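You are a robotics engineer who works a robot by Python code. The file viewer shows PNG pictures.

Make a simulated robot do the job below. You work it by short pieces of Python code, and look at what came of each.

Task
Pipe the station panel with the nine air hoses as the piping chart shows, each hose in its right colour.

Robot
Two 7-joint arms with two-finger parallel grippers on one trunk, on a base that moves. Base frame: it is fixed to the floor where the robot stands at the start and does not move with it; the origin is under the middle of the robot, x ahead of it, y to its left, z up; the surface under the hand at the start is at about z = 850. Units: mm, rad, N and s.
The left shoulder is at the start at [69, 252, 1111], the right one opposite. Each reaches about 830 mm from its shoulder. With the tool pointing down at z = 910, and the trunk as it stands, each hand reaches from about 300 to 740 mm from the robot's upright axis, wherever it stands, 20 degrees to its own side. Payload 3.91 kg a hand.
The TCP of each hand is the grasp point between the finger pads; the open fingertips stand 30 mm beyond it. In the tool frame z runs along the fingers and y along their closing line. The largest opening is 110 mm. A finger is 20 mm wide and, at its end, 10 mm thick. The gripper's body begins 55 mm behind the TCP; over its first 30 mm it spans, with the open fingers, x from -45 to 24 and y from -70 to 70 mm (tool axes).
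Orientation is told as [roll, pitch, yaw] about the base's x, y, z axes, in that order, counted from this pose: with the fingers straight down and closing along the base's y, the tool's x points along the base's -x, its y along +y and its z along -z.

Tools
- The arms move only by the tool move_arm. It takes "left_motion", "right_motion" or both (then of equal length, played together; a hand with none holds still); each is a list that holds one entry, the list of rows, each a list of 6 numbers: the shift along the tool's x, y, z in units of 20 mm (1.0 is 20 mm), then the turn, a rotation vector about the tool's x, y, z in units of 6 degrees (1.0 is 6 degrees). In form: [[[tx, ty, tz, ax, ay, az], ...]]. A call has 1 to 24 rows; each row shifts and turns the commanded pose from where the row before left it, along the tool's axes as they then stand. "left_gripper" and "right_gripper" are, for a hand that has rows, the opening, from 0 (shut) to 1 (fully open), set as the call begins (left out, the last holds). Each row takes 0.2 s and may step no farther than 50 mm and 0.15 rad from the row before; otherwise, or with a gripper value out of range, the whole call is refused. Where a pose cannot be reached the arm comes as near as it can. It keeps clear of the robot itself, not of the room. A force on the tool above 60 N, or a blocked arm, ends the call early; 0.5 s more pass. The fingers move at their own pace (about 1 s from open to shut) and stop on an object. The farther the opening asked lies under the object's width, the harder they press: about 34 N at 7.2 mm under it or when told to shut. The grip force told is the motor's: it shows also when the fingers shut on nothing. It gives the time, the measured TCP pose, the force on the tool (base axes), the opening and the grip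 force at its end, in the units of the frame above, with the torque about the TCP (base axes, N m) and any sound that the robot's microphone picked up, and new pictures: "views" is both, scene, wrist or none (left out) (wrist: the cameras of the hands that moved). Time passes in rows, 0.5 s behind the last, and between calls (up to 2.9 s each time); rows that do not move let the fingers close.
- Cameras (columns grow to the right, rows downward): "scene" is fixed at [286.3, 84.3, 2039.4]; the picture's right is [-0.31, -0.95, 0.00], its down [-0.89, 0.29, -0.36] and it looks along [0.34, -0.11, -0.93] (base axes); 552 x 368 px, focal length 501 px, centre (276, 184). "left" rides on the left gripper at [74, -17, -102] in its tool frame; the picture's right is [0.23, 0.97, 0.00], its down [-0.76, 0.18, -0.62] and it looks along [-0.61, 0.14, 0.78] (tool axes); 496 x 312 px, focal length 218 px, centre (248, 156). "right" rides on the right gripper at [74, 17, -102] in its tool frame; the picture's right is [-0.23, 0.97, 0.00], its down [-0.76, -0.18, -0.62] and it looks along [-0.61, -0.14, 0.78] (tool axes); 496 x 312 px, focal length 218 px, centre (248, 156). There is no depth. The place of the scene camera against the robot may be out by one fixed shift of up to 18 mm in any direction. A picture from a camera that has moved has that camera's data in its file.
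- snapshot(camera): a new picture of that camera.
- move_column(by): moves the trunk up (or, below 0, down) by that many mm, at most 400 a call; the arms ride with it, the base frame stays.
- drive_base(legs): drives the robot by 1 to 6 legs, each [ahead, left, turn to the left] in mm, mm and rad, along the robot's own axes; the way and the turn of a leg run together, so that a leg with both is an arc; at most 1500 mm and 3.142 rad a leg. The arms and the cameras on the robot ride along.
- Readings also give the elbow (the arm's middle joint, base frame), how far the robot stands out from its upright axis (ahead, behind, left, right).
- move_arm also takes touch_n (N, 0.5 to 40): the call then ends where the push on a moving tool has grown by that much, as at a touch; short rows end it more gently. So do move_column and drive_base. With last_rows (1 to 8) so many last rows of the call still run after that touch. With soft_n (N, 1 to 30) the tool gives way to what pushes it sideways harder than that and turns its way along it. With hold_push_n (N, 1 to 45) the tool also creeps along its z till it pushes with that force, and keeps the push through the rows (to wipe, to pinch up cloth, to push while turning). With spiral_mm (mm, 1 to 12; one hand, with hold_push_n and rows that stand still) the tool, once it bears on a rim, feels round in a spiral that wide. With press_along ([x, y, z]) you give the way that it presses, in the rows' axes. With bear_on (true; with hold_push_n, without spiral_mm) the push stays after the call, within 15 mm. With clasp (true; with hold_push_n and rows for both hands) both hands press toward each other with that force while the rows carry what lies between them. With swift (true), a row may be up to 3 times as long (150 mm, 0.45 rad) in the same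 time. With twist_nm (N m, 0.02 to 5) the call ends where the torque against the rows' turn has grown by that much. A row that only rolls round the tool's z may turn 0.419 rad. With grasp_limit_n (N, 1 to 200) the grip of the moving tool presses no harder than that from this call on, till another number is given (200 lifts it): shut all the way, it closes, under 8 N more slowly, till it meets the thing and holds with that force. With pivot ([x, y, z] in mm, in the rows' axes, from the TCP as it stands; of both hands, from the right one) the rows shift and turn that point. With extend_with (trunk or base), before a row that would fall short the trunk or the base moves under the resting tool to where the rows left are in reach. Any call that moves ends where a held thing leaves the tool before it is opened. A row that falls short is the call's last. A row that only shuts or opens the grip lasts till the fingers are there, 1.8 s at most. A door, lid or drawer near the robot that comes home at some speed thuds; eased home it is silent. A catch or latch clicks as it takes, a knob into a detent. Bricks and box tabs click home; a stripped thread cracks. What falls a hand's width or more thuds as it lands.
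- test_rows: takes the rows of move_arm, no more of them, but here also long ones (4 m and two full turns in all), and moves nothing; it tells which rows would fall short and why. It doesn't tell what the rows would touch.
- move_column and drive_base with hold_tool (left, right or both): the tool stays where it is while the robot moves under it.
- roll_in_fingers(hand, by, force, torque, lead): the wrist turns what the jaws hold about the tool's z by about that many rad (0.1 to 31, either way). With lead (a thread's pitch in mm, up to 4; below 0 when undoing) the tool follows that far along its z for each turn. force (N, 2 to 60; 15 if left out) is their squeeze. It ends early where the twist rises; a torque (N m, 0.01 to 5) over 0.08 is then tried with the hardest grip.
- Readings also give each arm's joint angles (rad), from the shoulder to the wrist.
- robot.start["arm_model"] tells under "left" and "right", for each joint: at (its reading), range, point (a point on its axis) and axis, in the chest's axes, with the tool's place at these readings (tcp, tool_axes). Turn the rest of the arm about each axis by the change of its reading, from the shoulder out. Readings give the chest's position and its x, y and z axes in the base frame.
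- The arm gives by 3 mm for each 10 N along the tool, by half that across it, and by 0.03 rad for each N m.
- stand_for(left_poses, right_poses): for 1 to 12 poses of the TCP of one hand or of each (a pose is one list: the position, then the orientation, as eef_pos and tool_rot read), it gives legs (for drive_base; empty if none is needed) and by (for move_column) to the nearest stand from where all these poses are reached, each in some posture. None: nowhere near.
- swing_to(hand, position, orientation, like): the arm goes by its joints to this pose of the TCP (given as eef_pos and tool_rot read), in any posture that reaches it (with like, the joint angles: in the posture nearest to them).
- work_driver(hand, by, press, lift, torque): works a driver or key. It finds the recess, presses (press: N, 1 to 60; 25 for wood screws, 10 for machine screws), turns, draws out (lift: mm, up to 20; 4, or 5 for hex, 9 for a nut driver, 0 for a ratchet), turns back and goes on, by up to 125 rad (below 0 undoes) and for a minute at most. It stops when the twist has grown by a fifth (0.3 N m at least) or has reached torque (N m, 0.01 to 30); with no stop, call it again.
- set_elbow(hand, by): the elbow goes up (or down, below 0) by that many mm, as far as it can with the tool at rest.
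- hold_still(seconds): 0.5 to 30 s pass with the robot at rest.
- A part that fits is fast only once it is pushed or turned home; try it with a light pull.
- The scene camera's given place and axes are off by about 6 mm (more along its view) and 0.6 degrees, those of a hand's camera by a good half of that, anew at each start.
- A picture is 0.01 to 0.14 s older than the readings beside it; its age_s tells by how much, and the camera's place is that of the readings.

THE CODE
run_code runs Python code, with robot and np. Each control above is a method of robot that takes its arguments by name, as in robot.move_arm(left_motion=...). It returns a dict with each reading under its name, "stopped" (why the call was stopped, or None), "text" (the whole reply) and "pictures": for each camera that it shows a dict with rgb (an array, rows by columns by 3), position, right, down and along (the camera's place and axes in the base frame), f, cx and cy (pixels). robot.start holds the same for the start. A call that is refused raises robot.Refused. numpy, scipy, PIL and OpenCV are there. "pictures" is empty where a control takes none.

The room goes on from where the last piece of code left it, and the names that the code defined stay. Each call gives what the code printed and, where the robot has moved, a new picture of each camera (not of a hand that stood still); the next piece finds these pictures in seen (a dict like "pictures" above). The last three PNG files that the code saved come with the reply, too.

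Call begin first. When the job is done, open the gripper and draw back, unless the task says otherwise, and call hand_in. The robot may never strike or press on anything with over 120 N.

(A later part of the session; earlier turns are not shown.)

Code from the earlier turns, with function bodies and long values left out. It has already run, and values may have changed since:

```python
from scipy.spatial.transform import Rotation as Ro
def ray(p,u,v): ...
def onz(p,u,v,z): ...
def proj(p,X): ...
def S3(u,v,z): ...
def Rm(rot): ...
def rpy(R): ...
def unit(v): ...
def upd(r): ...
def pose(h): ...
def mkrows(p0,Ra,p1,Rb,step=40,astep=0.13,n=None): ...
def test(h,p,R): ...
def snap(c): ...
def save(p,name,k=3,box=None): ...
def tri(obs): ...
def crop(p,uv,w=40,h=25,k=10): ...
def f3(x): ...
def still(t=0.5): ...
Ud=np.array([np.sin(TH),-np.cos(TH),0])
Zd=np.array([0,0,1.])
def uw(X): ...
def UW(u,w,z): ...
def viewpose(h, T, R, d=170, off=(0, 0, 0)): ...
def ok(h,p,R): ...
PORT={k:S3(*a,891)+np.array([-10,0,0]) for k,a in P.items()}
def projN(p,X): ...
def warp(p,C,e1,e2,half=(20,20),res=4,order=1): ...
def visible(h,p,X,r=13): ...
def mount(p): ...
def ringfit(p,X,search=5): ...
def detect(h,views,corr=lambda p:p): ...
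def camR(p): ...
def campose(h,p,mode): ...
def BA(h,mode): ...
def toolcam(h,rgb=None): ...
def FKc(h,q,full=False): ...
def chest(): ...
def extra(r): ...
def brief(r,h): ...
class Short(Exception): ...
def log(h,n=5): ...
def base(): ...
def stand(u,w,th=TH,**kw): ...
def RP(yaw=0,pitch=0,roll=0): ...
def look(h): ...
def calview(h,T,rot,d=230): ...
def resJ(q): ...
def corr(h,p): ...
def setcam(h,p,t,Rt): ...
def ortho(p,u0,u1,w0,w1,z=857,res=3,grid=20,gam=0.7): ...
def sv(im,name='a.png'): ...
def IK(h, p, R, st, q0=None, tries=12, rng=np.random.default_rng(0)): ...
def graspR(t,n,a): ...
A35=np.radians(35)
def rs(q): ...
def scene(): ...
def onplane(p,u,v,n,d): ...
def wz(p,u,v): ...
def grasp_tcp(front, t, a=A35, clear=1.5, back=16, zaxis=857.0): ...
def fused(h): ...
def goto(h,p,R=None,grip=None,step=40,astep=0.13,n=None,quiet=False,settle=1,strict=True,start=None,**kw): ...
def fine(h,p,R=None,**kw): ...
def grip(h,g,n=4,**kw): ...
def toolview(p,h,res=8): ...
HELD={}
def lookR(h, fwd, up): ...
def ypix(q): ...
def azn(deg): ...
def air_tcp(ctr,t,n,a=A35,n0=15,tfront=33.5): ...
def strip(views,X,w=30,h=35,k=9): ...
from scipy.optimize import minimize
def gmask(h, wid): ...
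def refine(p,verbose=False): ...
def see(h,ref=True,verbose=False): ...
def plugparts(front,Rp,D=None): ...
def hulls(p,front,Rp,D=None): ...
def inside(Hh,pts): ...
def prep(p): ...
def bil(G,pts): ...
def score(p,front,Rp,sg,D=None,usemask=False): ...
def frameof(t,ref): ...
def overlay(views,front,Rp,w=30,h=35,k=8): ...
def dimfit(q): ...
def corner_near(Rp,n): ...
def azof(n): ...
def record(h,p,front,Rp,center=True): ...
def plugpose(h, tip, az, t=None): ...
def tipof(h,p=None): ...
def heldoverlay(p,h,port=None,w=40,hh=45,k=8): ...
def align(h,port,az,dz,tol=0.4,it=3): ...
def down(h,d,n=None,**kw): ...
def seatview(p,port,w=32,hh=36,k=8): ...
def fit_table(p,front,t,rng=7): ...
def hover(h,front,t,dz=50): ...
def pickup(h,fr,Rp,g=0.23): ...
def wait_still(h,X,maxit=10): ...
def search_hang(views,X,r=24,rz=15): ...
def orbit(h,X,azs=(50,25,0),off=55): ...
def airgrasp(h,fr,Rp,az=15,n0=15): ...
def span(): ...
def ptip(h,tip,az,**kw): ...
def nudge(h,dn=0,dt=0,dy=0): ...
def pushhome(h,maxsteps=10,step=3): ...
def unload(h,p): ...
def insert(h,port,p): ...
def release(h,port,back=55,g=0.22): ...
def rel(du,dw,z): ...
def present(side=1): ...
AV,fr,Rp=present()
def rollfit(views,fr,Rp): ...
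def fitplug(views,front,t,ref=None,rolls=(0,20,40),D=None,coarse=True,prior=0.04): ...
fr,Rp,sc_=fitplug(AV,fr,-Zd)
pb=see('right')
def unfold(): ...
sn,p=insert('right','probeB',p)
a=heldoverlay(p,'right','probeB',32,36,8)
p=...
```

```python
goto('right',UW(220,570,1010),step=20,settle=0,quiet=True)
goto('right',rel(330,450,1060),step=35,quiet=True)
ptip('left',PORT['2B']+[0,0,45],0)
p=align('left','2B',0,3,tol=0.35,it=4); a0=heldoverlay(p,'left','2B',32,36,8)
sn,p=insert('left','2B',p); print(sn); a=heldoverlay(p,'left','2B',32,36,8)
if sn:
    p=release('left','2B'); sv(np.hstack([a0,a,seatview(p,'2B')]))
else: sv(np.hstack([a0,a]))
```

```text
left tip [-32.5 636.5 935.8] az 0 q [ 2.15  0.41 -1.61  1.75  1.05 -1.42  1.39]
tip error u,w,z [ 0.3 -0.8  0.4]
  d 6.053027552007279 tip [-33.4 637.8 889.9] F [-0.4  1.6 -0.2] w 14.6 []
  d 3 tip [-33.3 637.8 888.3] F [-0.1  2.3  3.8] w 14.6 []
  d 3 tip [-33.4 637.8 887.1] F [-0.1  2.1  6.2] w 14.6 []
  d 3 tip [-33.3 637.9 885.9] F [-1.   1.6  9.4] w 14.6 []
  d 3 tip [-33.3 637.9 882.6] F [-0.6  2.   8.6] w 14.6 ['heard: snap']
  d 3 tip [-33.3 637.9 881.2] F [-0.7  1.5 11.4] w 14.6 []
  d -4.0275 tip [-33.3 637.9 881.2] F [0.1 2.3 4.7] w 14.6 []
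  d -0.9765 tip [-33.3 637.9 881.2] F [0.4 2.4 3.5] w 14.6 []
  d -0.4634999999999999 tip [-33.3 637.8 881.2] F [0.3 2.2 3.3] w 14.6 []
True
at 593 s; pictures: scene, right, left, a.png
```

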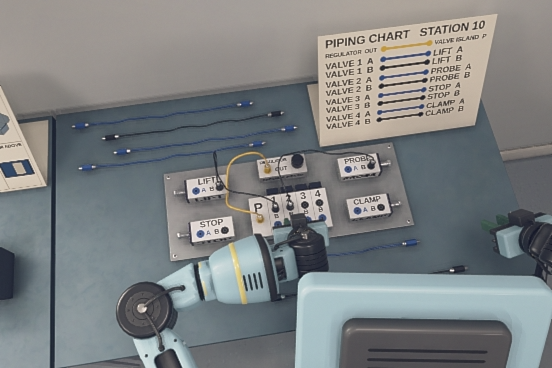

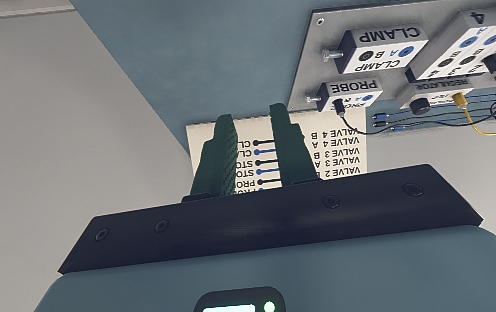

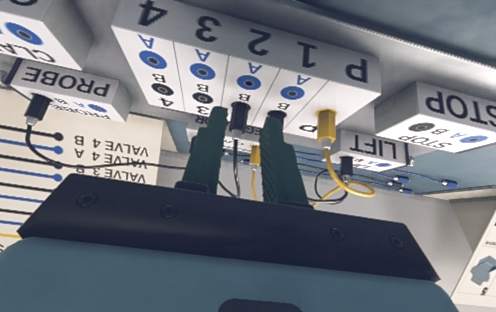

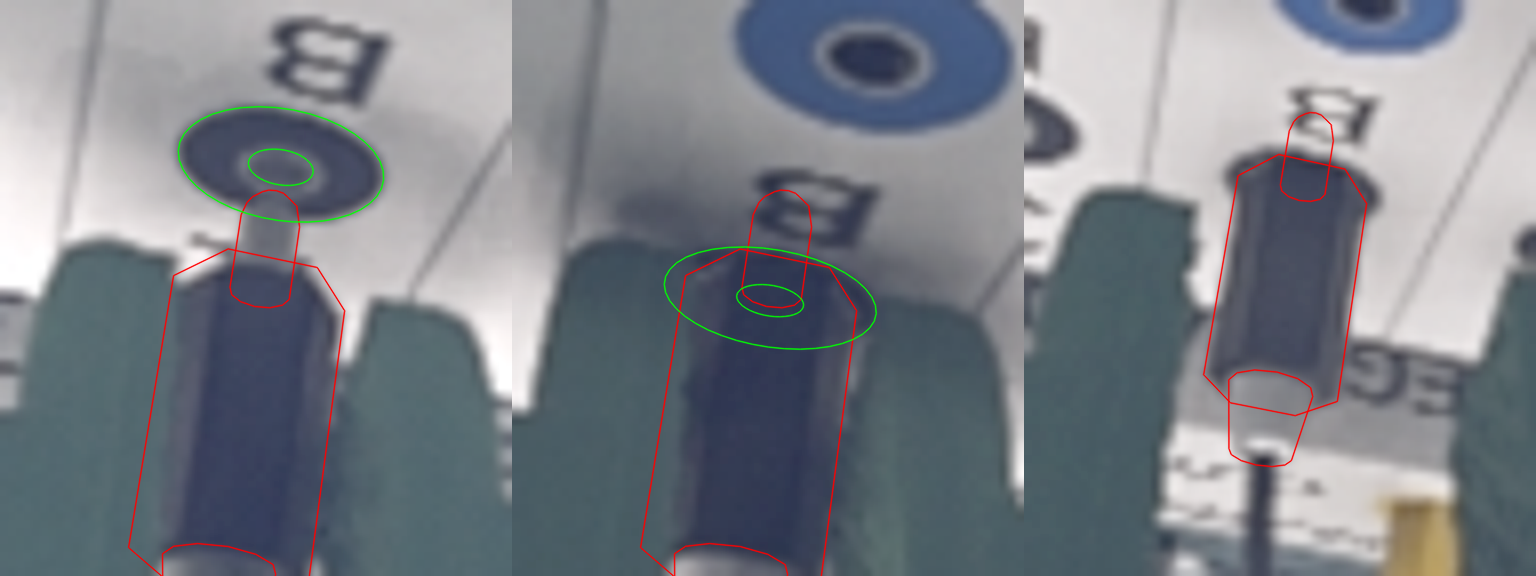

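```python
goto('left',UW(-50,500,1010),step=20,settle=0,quiet=True)
goto('left',rel(-330,450,1060),step=35,quiet=True)
stand(60,-70)
T=(rel(400,430,1100),RP(-1.0,-0.5)); print(test('right',*T)['text']); goto('right',*T)
p=see('right'); save(p,'a.png',2); save(scene(),'b.png',4,(150,110,430,290))
```

```text
base [ 63.8 -67.6   0. ] 0.016 
every row is in reach
right t=601 uwz [ 463.3  363.2 1099.7] rot [ 1.00e-03 -4.95e-01 -1.16e+00] F [-0.3, -0.3, -0.1] w 24.6 gf 0.0 q [ 2.5   1.24 -1.53  2.16 -1.7   2.02 -1.34]
at 601 s; pictures: scene, right, left, a.png, b.png
```

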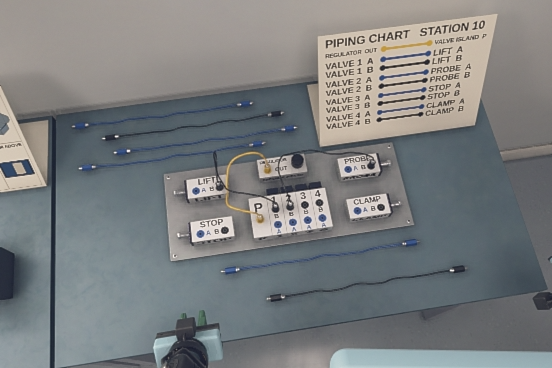

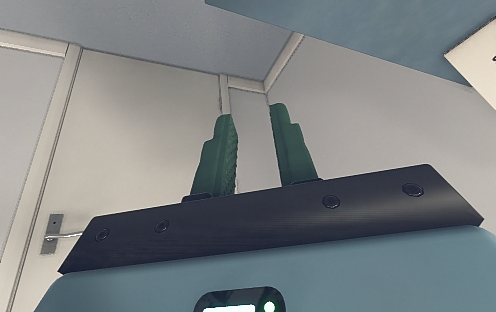

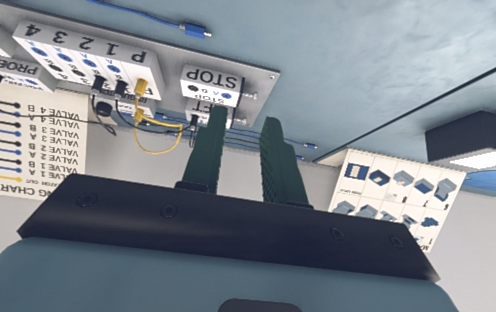

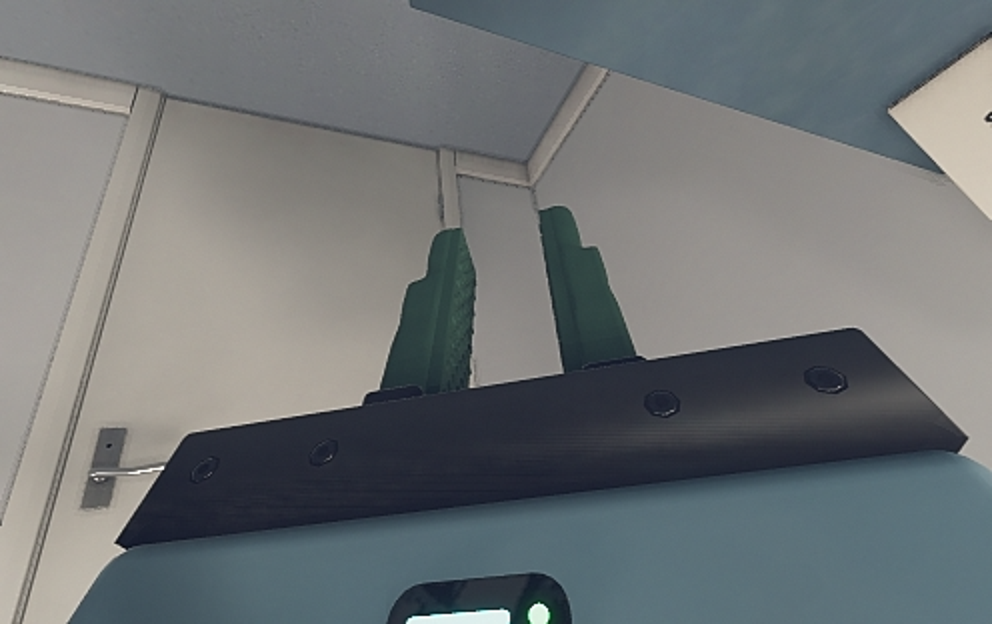

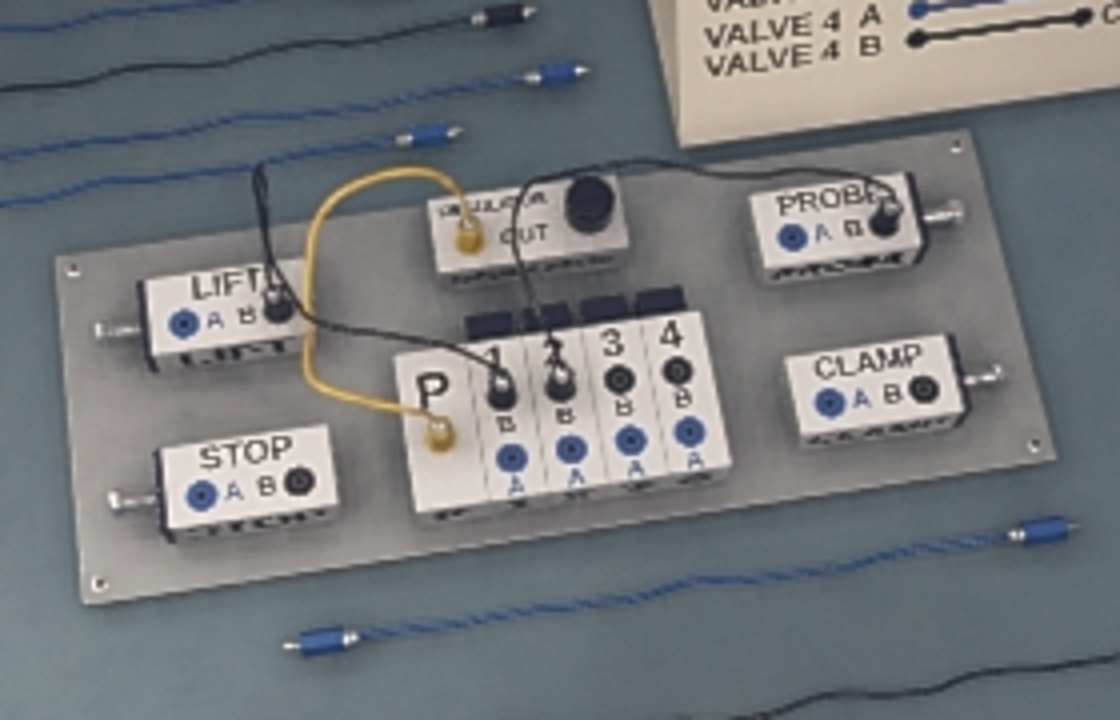

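```python
wall=uw(onz(p,150,61,0)); print(wall); assert wall[0]>1300
goto('right',rel(330,450,1060),graspR(-Zd,azn(10),A35),quiet=True)
stand(250,-70)
sc=scene(); print(uw(onz(sc,459.3,268.6,857)))
goto('left',UW(120,420,1020),RP(0.9,0.3),quiet=True)
p,fr,Rp=hover('left',UW(347,435,857),Ud); sv(overlay([p],fr,Rp,40,40))
```

```text
[1477.5  220.1    0. ]
base [250.3 -70.1   0. ] -0.011 
[342.8 433.  857. ]
left t=611 uwz [312.3 439.4 927.8] rot [1.000e-03 9.640e-01 1.413e+00] F [0.5, 0.0, -0.9] w 55.6 gf 0.1 q [ 1.76  0.44 -1.38  1.67  1.74 -0.77  2.59] 
table fit [352.3 433.  857. ] dir [100.   -2.1   0. ] score 5.23
at 611 s; pictures: scene, right, left, a.png
```

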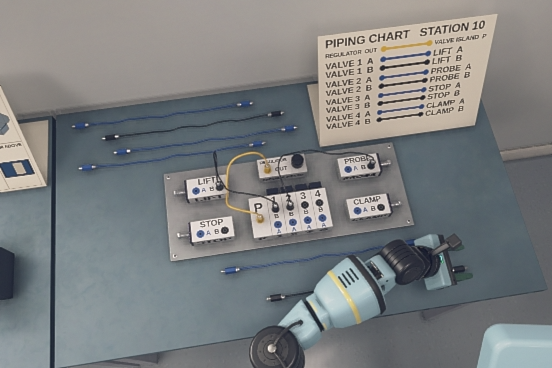

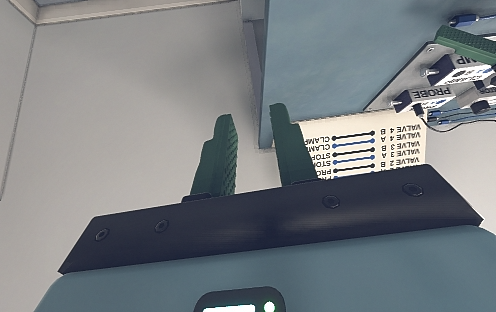

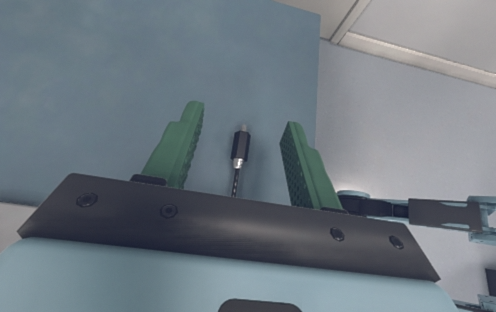

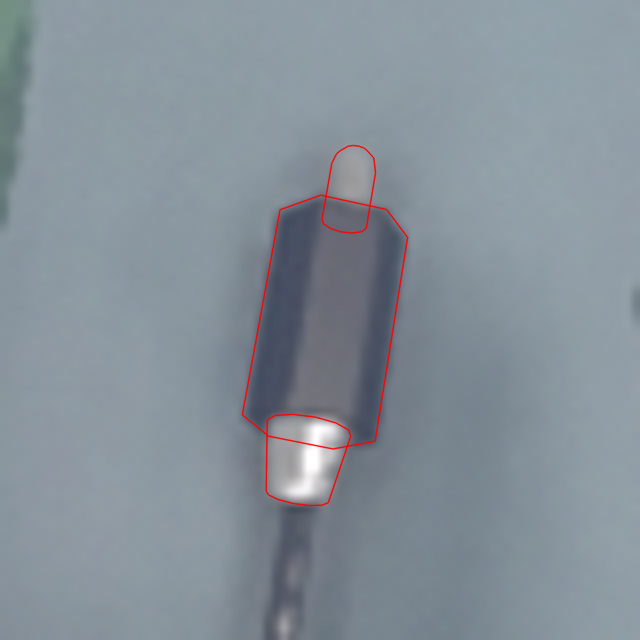

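```python
a=pickup('left',fr,Rp)
def liftoff(u_other,w,sgn=1,R=None):
    # peel the hose off the bench: the hand goes up and over the other plug (sgn=+1: held plug is to its right)
    R=graspR(sgn*Ud,-Zd,A35) if R is None else R
    goto('left',UW(u_other+sgn*335,w,1080),R,step=25,settle=0,quiet=True)
    goto('left',UW(u_other+sgn*155,w,1290),step=25,settle=0,quiet=True)
    goto('left',UW(u_other+sgn*75,w,1350),step=12,quiet=True)
    goto('left',UW(u_other+sgn*50,w,1390),step=6,quiet=True)
liftoff(-105,436)
stand(-85,-80,hold_tool='left'); print(uw(fused('left')[0]))
AV,fr,Rp=present()
b=overlay(AV,fr,Rp,26,35); sv(a,'a.png'); sv(b,'b.png')
```

```text
left t=616 uwz [317.8 434.7 875.8] rot [-0.005  0.961  1.386] F [0.15, 0.3, 0.17] w 14.2 gf 34.5 q [ 1.68  0.41 -1.42  1.61  1.74 -0.72  2.48] 
offset from plan [-1.2  1.5 -0.6]
left front [ 4.3  0.2 39.3] a 35.0
left t=617 uwz [317.7 434.4 909.4] rot [-0.004  0.962  1.386] F [-0.1, -0.1, -0.2] w 14.2 gf 33.4 q [ 1.73  0.42 -1.4   1.65  1.74 -0.76  2.54] 
base [-81.2 -81.4   0. ] -0.007 
[ -49.4  438.2 1388.4]
still after 0 [3.8 3.9]
hang fit [-92.1 434.1 968. ] [   2.7    0.9 -100. ] score 6.75 vs guess [ 0.5 -1.5  0.7]
at 650 s; pictures: scene, right, left, a.png, b.png
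```

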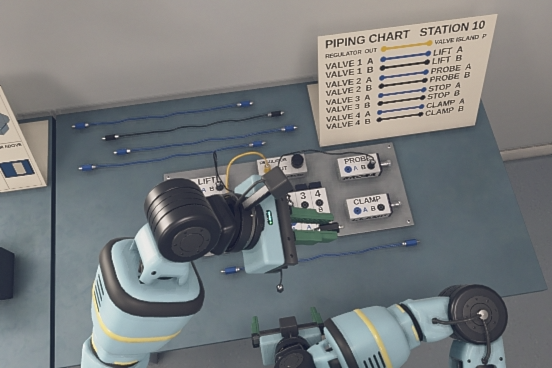

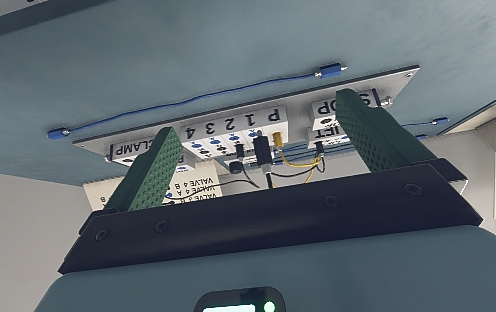

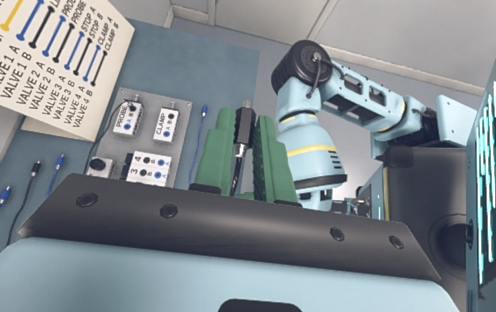

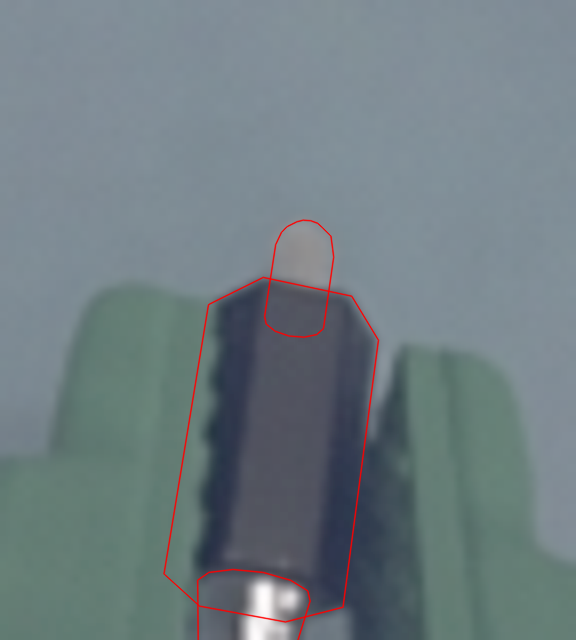

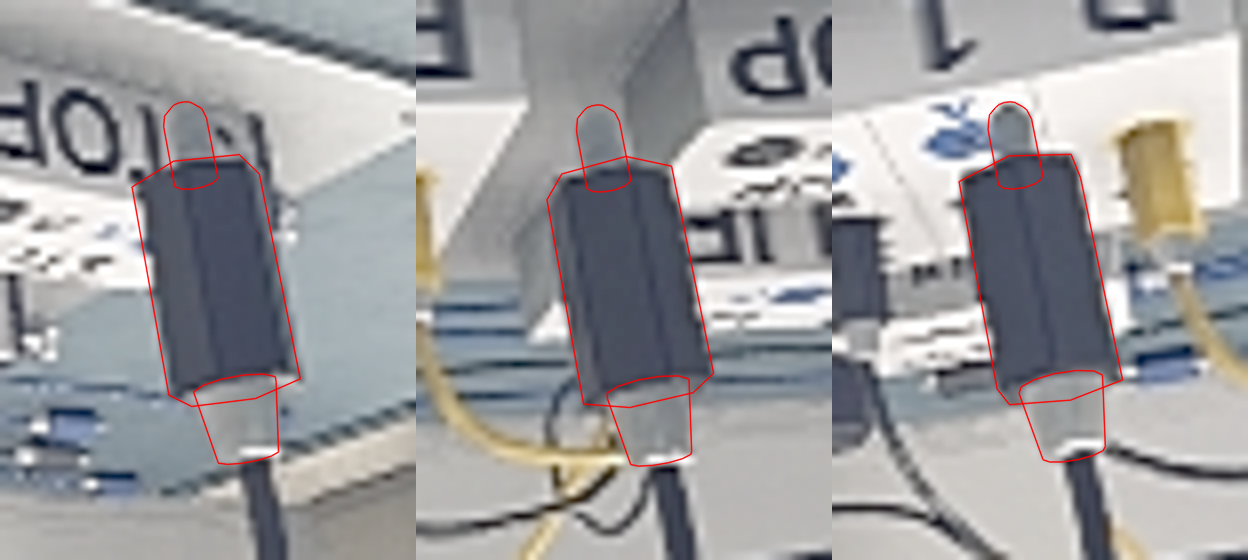

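```python
def inhand(h,p,apply=True):
    H=HELD[h]; tc=toolcam(h,p['rgb']); tc['h']=h; tc['wid']=p['wid']+2; prep(tc)
    t=H['t']; n=np.array([-t[2],0,t[0]]); r=unit(H['front']-tc['position']); 
    # image shift per mm along n and t
    a=unit(t-r*(t@r)); kn,kt=n@a,t@a
    ss=np.arange(-2.5,2.51,0.1); sc=[score(tc,H['front']+a*s_,H['Rp'],0.6,None,True) for s_ in ss]; s0=ss[int(np.argmax(sc))]
    vn,vt=1.0**2,0.5**2; den=kn*kn*vn+kt*kt*vt; dn,dt=s0*kn*vn/den,s0*kt*vt/den
    print('in-hand shift %.1f -> dn %.1f dt %.1f'%(s0,dn,dt))
    if apply: nudge(h,dn,dt)
im=airgrasp('right',fr,Rp); pb=see('right'); inhand('right',pb)
sv(np.hstack([im,heldoverlay(pb,'right',None,36,42)]),'a.png')
unfold()
stand(-70,25)
ptip('left',UW(-200,570,1040),-15)
ptip('right',UW(5,590,980),3); print(span())
ptip('right',PORT['3B']+[0,0,35],3); print(span())
p=align('right','3B',3,3,tol=0.35,it=4); sv(heldoverlay(p,'right','3B',26,30,10),'b.png')
```

```text
az 2.4
offset [0.9 0.7 0.3]
right t=654 uwz [ -91.4  418.8 1001.3] rot [-0.026 -0.619 -0.108] F [0.03, 0.07, -0.02] w 12.5 gf 33.9 q [ 2.24  0.23 -1.6   1.92 -2.04  1.59 -1.51] 
right front [ 7.1  0.4 36. ] a 35.0
in-hand shift -0.6 -> dn 0.7 dt -0.3
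right tip [ -23.   437.1 1010.7] az 15 q [ 2.28  0.53 -1.5   2.07 -1.92  1.46 -1.85]
left tip [-221.9  477.9 1110. ] az -15 q [ 2.35  0.69 -1.3   1.89  1.42 -1.58  0.95]
span 227
base [-75.6  24.6   0. ] -0.006 
left tip [-199.7  569.8 1041.7] az -15 q [ 2.23  0.71 -1.34  2.04  1.3  -1.52  1.07]
right tip [  4.3 590.6 980.6] az 3 q [ 2.24  0.49 -1.56  1.92 -2.01  1.49 -1.74]
214
right tip [  2.7 638.7 926.8] az 3 q [ 2.14  0.44 -1.61  1.75 -2.1   1.36 -1.82]
243
tip error u,w,z [-0.1  0.2  0.8]
at 672 s; pictures: scene, right, left, a.png, b.png
```

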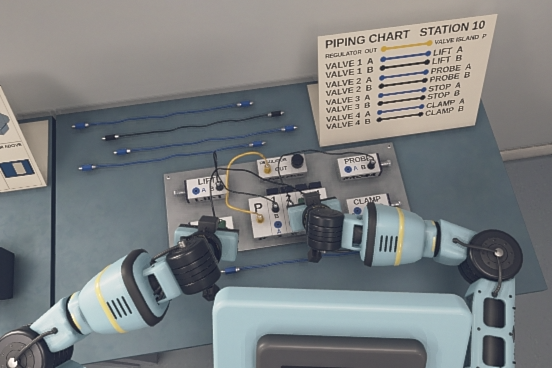

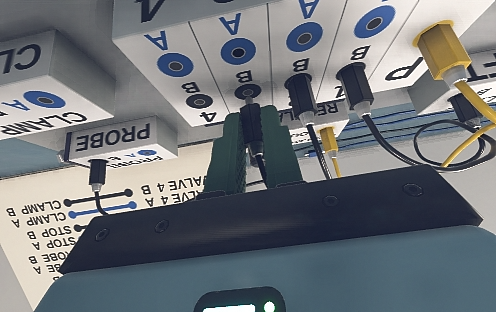

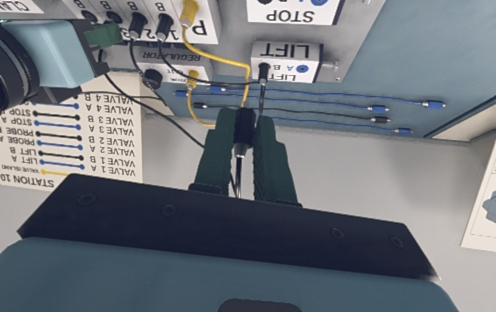

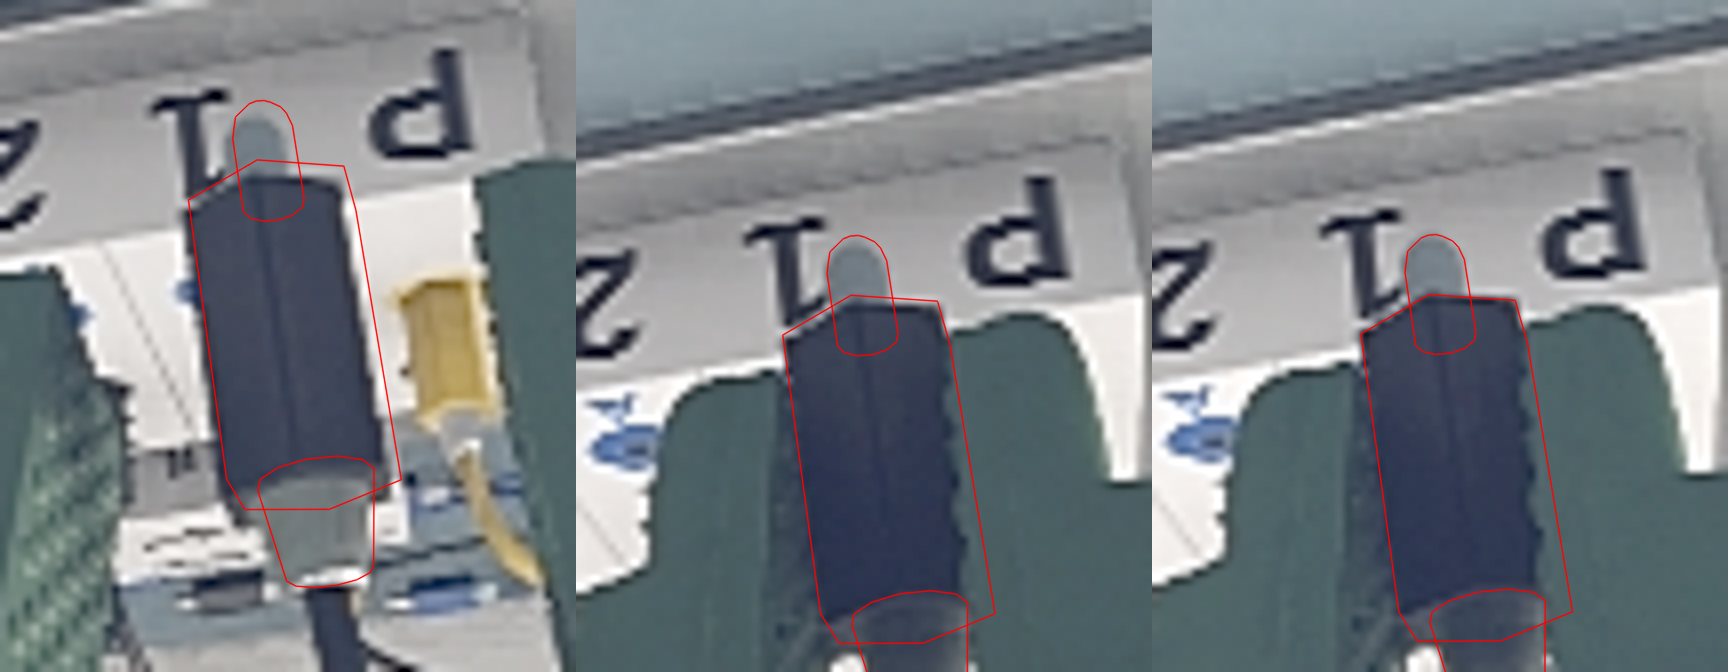

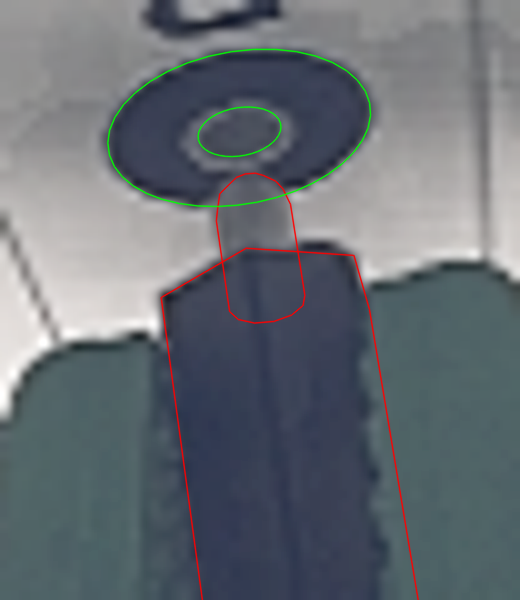

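```python
def plug(h,port,p):
    sn,p=insert(h,port,p); print(port,'snap' if sn else 'NO SNAP'); a=heldoverlay(p,h,port,32,36,7)
    if not sn: sv(a); raise Short('not inserted')
    p=release(h,port); return np.hstack([a,seatview(p,port,32,36,7)])
a=plug('right','3B',p); sv(a)
goto('right',UW(50,510,1010),step=20,settle=0,quiet=True)
goto('right',rel(330,450,1060),step=35,quiet=True)
ptip('left',UW(-205,580,960),-12)
ptip('left',PORT['stopB']+[0,0,30],-12)
p=align('left','stopB',-12,3,tol=0.35,it=4); sv(heldoverlay(p,'left','stopB',26,30,10),'b.png')
```

```text
d 6.5173167350544645 tip [  3.4 637.3 890.1] F [-0.1  0.4  2. ] w 12.5 []
  d 3 tip [  2.8 638.1 889.2] F [-0.   1.3  4.5] w 12.5 []
  d 3 tip [  2.5 639.3 886.8] F [-1.   3.4  6.5] w 12.5 []
  d 3 tip [  2.5 639.3 885.7] F [1.1 3.7 9.6] w 12.5 []
  d 3 tip [  2.5 639.4 882.7] F [-0.7  4.9  9.2] w 12.5 []
  d 3 tip [  2.5 639.4 881.1] F [-0.5  4.4 12.2] w 12.5 ['heard: snap']
  d -4.3605 tip [  2.5 639.4 881.1] F [-1.9  7.1  3.2] w 12.5 []
3B snap
left tip [-204.8  578.5  960.4] az -12 q [ 2.07  0.73 -1.4   2.09  1.09 -1.46  1.14]
left tip [-196.6  605.2  921.8] az -12 q [ 2.02  0.69 -1.46  2.    1.   -1.38  1.14]
tip error u,w,z [ 0.1  0.1 -0.4]
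at 694 s; pictures: scene, right, left, a.png, b.png
```

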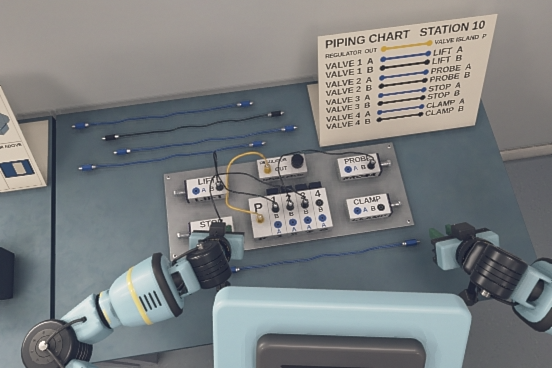

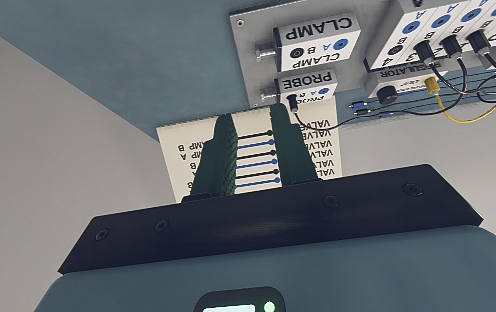

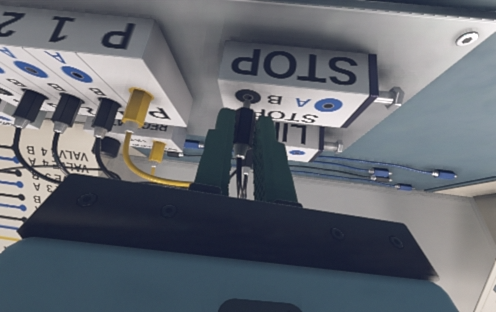

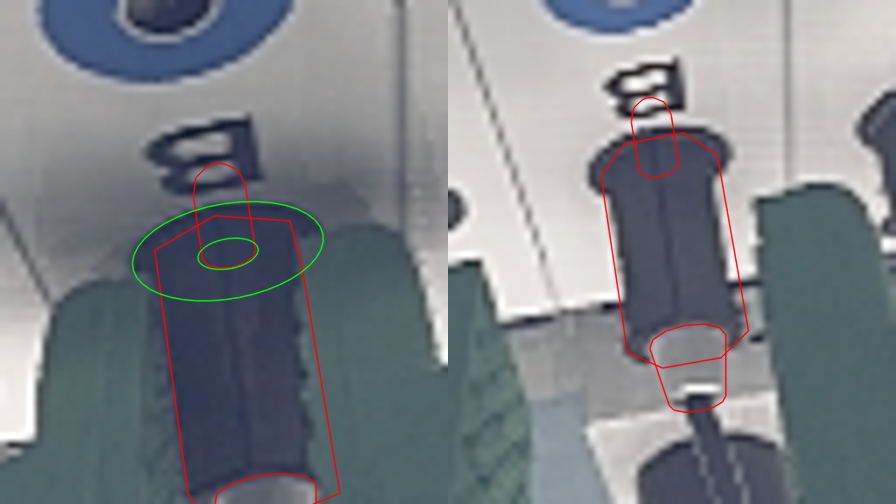

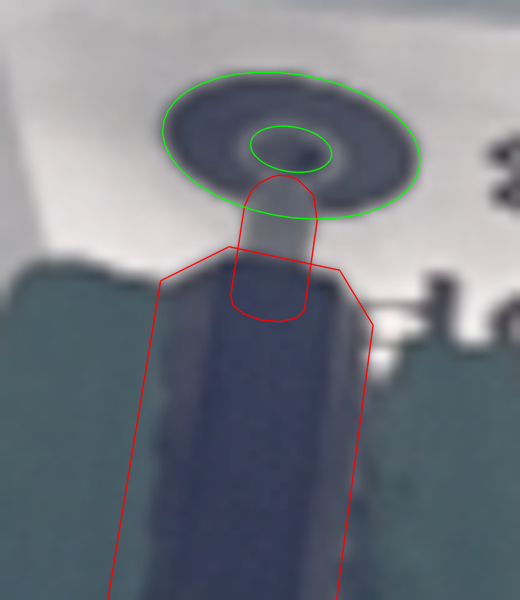

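```python
a=plug('left','stopB',p); sv(a)
goto('left',UW(-240,480,1010),step=20,settle=0,quiet=True)
goto('left',rel(-330,450,1060),step=35,quiet=True)
stand(-70,-70)
still(2); save(scene(),'b.png',5,(160,120,420,280))
```

```text
d 5.282471732093541 tip [-196.7  604.9  890.2] F [-0.2 -0.1  2. ] w 14.3 []
  d 3 tip [-196.6  604.9  888.6] F [-0.9 -0.3  4.2] w 14.3 []
  d 3 tip [-196.6  604.9  887.3] F [-1.5 -1.9  7.1] w 14.3 []
  d 3 tip [-196.6  604.9  886.4] F [-1.2 -0.5 10.2] w 14.3 []
  d 3 tip [-196.5  604.6  882.6] F [-0.9 -0.4  8.6] w 14.3 ['heard: snap']
  d 3 tip [-196.4  604.5  882.1] F [-1.2 -0.8 12.1] w 14.3 []
  d -4.329 tip [-196.3  604.1  882.2] F [-0.3 -0.2  5.5] w 14.3 []
  d -1.3545 tip [-196.5  604.8  881.9] F [0.  0.2 1.8] w 14.3 []
stopB snap
base [-69.5 -67.    0. ] -0.008
at 716 s; pictures: scene, right, left, a.png, b.png
```

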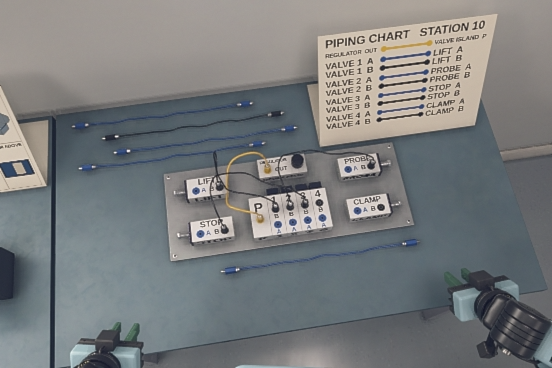

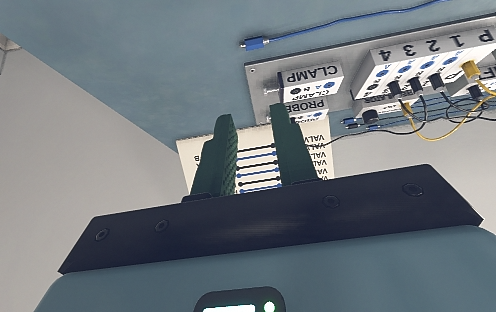

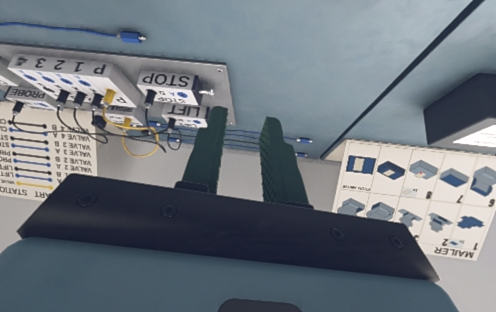

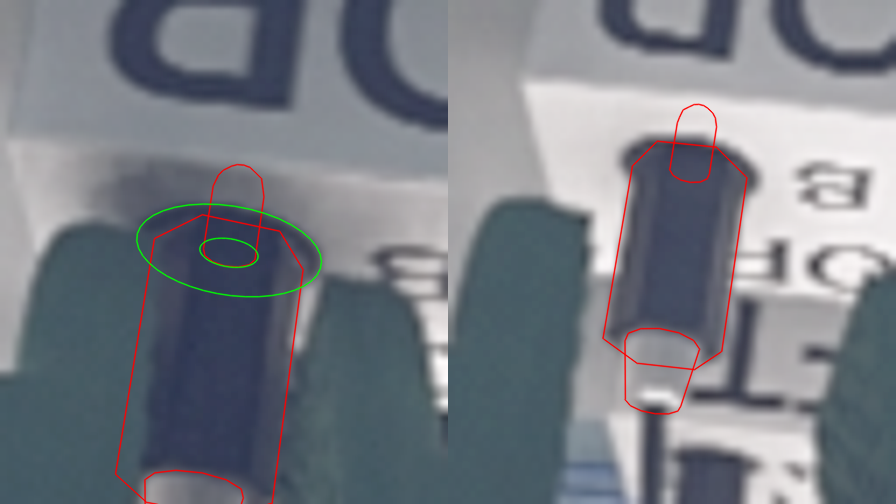

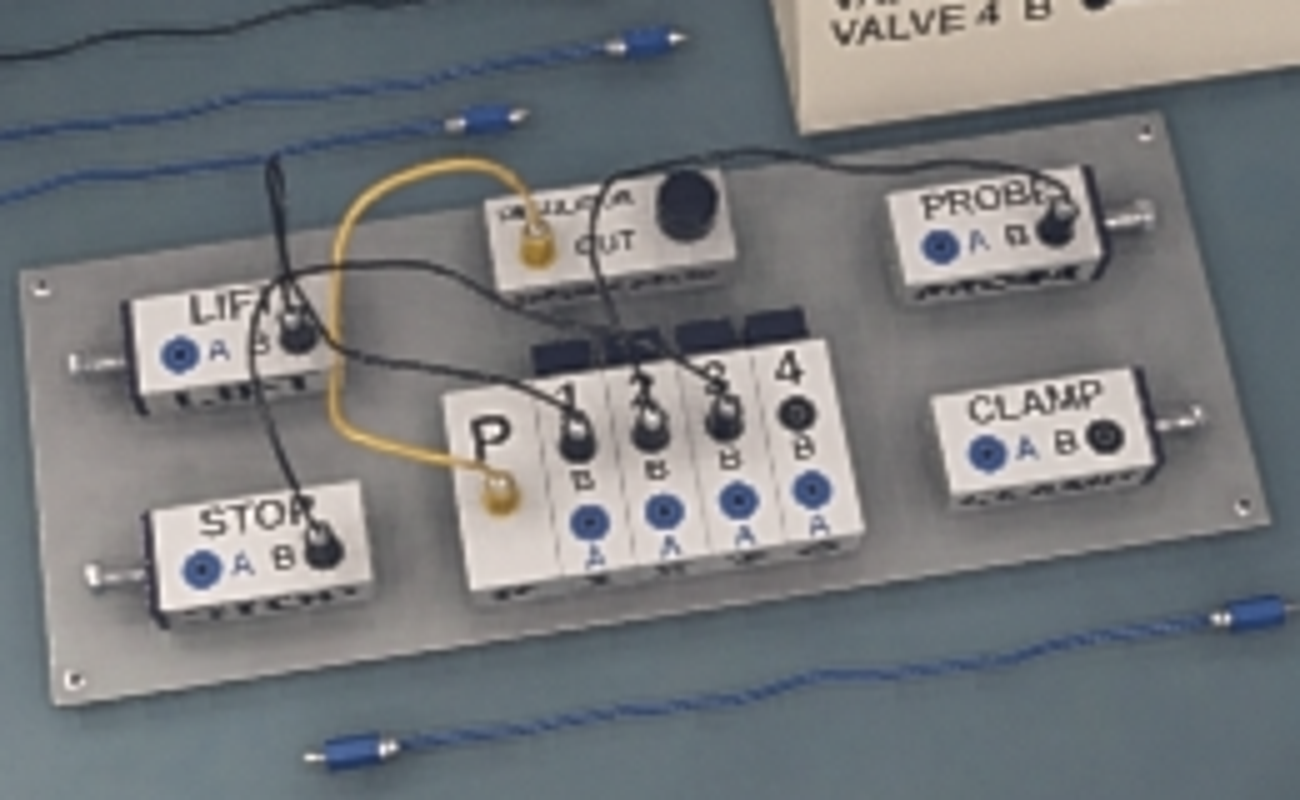

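```python
stand(150,-20)
def rotz(v,deg): return Ro.from_euler('z',np.radians(deg)).apply(v)
X=onz(scene(),409.7,242.7,857); print(uw(X))
goto('left',UW(20,450,1020),RP(0.9,0.3),quiet=True)
front=X+11*Ud
tcp,R=grasp_tcp(front,rotz(Ud,8),back=17); print(test('left',tcp+[0,0,50],R)['text'])
goto('left',tcp+[0,0,50],R,grip=0.5); still(); p=see('left'); fr,Rp=fit_table(p,front,Ud); sv(overlay([p],fr,Rp,40,40))
```

```text
base [153.1 -27.2   0. ] -0.003 
[241.9 512.9 857. ]
every row is in reach
left t=724 uwz [220.9 510.1 928.3] rot [-0.002  0.969  1.546] F [0.9, -0.1, 0.8] w 55.5 gf 0.1 q [ 1.71  0.42 -1.32  1.66  1.54 -0.76  2.78] 
table fit [256.9 514.3 857. ] dir [100.   -1.4   0. ] score 4.25
at 724 s; pictures: scene, right, left, a.png
```

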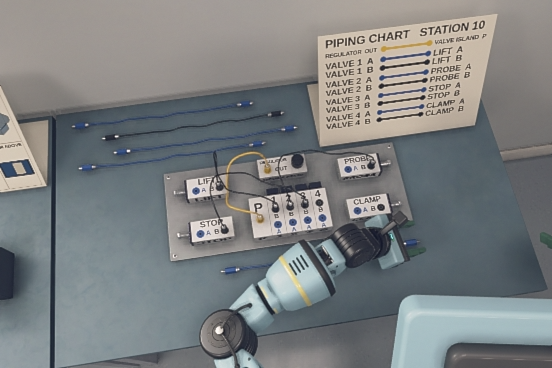

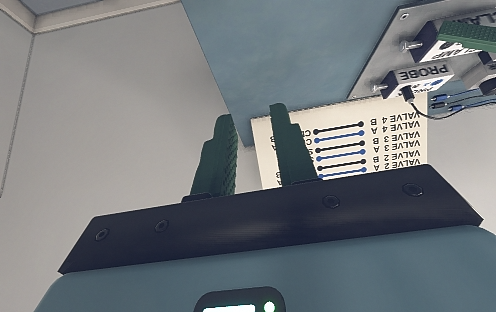

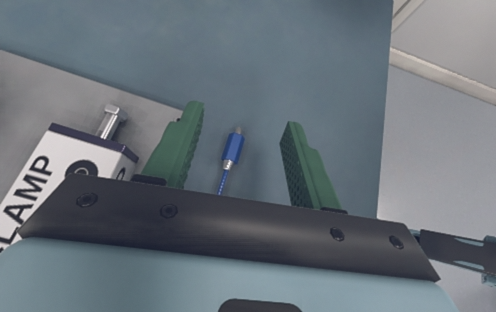

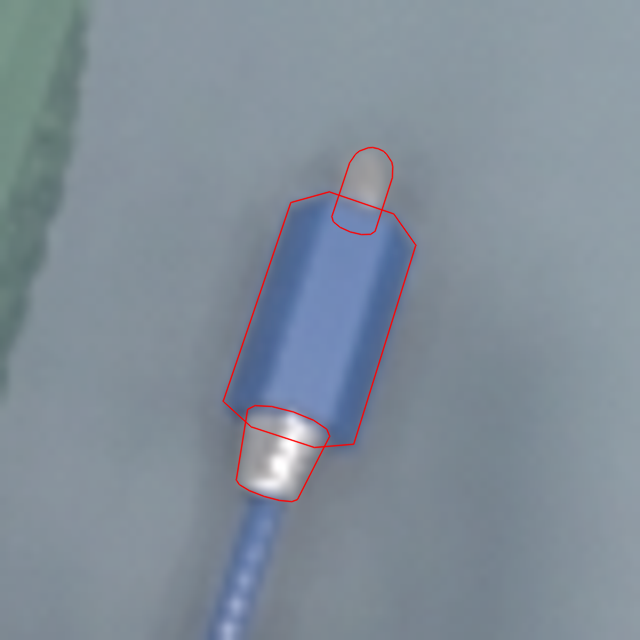

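```python
def turned(fr,Rp,t2):
    c=fr-17*Rp[:,2]; return c+17*t2,frameof(t2,np.cross(Zd,t2))
fr2,Rp2=turned(fr,Rp,rotz(Ud,7))
a=pickup('left',fr2,Rp2,g=0.26); sv(a)
```

```text
left t=728 uwz [224.6 511.1 876. ] rot [-0.003  0.961  1.527] F [0.22, 0.02, 0.07] w 14.6 gf 33.5 q [ 1.62  0.39 -1.34  1.58  1.54 -0.73  2.66] 
offset from plan [ 0.1 -0.8 -0. ]
left front [ 3.1  0.2 38.5] a 35.0
left t=729 uwz [225.1 510.5 911.9] rot [-0.002  0.958  1.524] F [-0.1, 0.1, 0.0] w 14.6 gf 34.2 q [ 1.69  0.4  -1.33  1.63  1.56 -0.76  2.73]
at 729 s; pictures: scene, left, a.png
```

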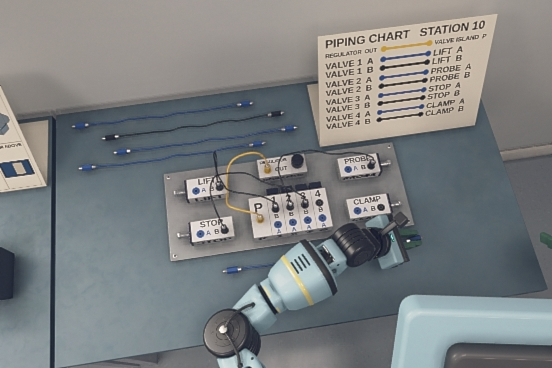

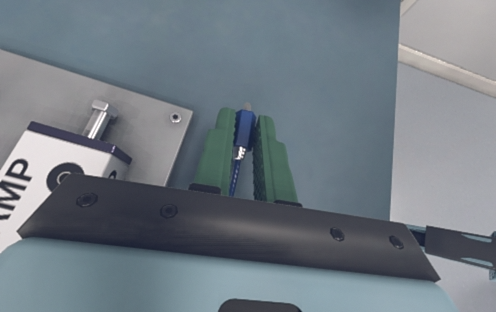

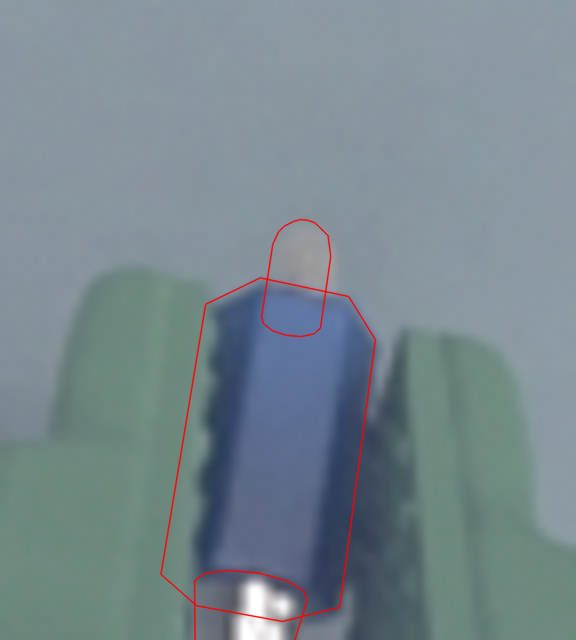

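```python
liftoff(-200,490)
stand(30,-60,hold_tool='left')
AV,fr,Rp=present()
b=overlay(AV,fr,Rp,26,35); sv(b,'a.png')
```

```text
base [ 30.1 -53.4   0. ] -0.006 
still after 1 [5.4 5.5]
hang fit [ 17.5 460.1 968.1] [   1.6    0.7 -100. ] score 6.16 vs guess [-1.5 -3.9  2.4]
at 771 s; pictures: scene, right, left, a.png
```

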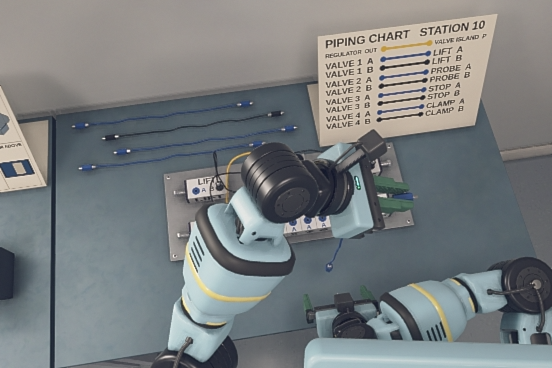

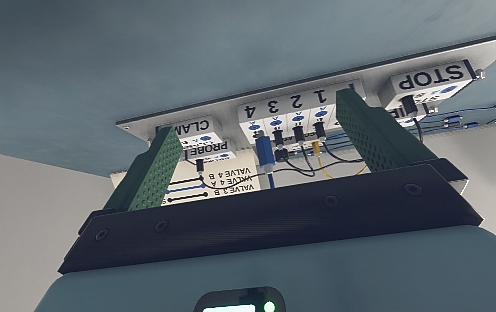

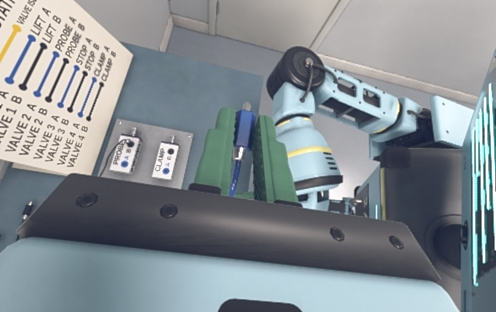

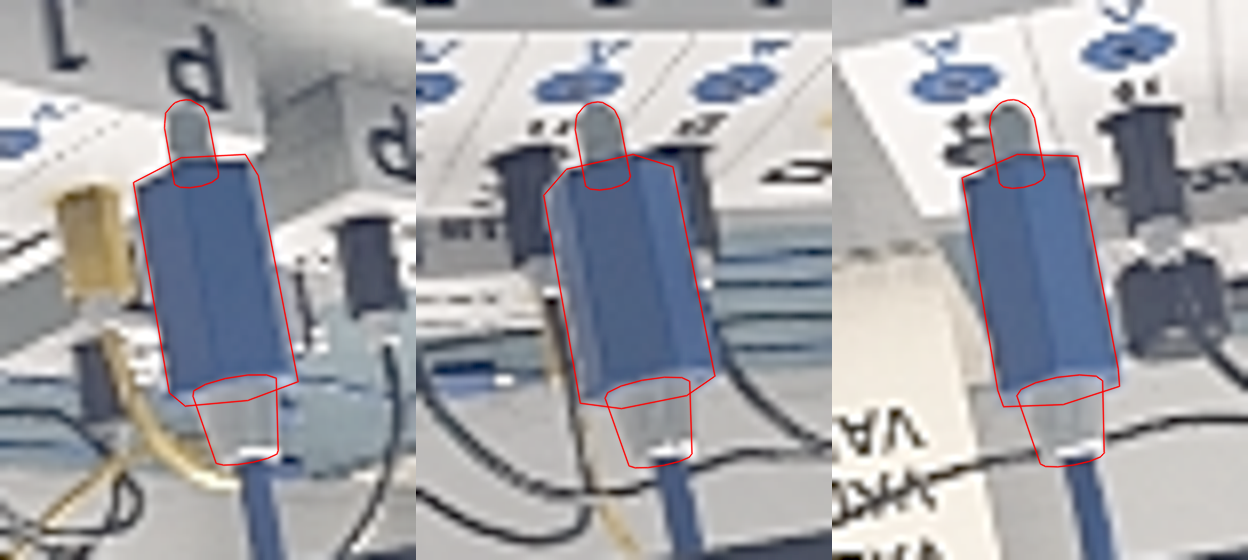

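```python
def takeair():
    im=airgrasp('right',fr,Rp); pb=see('right'); inhand('right',pb); nudge('right',dn=-1.1,dt=-0.65)
    return np.hstack([im[:,:im.shape[1]//2],heldoverlay(pb,'right',None,36,42)])
sv(takeair(),'a.png')
unfold()
stand(30,30)
ptip('left',UW(-90,540,1040),-15)
ptip('right',UW(130,640,950),5); print(span())
p=see('right'); sc=scene(); save(p,'b.png',2)
for z in (930,945,960,975): 
    pts=[onz(sc,u,v,z) for u,v in ((330,152.6),(348,152.4),(365,154.5))]; print(z,[uw(x).tolist() for x in pts],[proj(p,x).round().tolist() for x in pts])
```

```text
az -3.4
offset [-0.9 -0.9 -1.4]
right t=774 uwz [ 15.3 443.3 999.8] rot [-0.013 -0.62  -0.211] F [0.09, -0.17, 0.19] w 12.9 gf 33.9 q [ 2.2   0.19 -1.55  1.9  -2.06  1.69 -1.43] 
right front [ 5.2  0.4 35.6] a 35.1
in-hand shift -0.9 -> dn 1.0 dt -0.5
right tip [  90.5  465.  1010.3] az 15 q [ 2.24  0.54 -1.44  2.07 -1.93  1.52 -1.87]
left tip [-109.2  507.4 1111.4] az -15 q [ 2.32  0.68 -1.27  1.89  1.4  -1.59  0.95]
span 229
base [24.8 29.5  0. ] -0.006 
left tip [ -90.7  539.1 1040.8] az -15 q [ 2.22  0.71 -1.31  2.16  1.29 -1.58  1.17]
right tip [128.9 639.3 951. ] az 5 q [ 2.12  0.54 -1.53  1.82 -2.1   1.4  -1.91]
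258
930 [[83.6, 746.8, 930.0], [127.1, 740.6, 930.0], [166.8, 728.6, 930.0]] [[293.0, 125.0], [256.0, 129.0], [221.0, 131.0]]
945 [[80.7, 740.3, 945.0], [123.7, 734.1, 945.0], [162.9, 722.3, 945.0]] [[298.0, 134.0], [261.0, 139.0], [225.0, 141.0]]
960 [[77.9, 733.7, 960.0], [120.2, 727.6, 960.0], [158.9, 716.0, 960.0]] [[304.0, 144.0], [266.0, 149.0], [229.0, 151.0]]
975 [[75.1, 727.1, 975.0], [116.8, 721.1, 975.0], [155.0, 709.7, 975.0]] [[311.0, 155.0], [271.0, 160.0], [233.0, 163.0]]
at 790 s; pictures: scene, right, left, a.png, b.png
```

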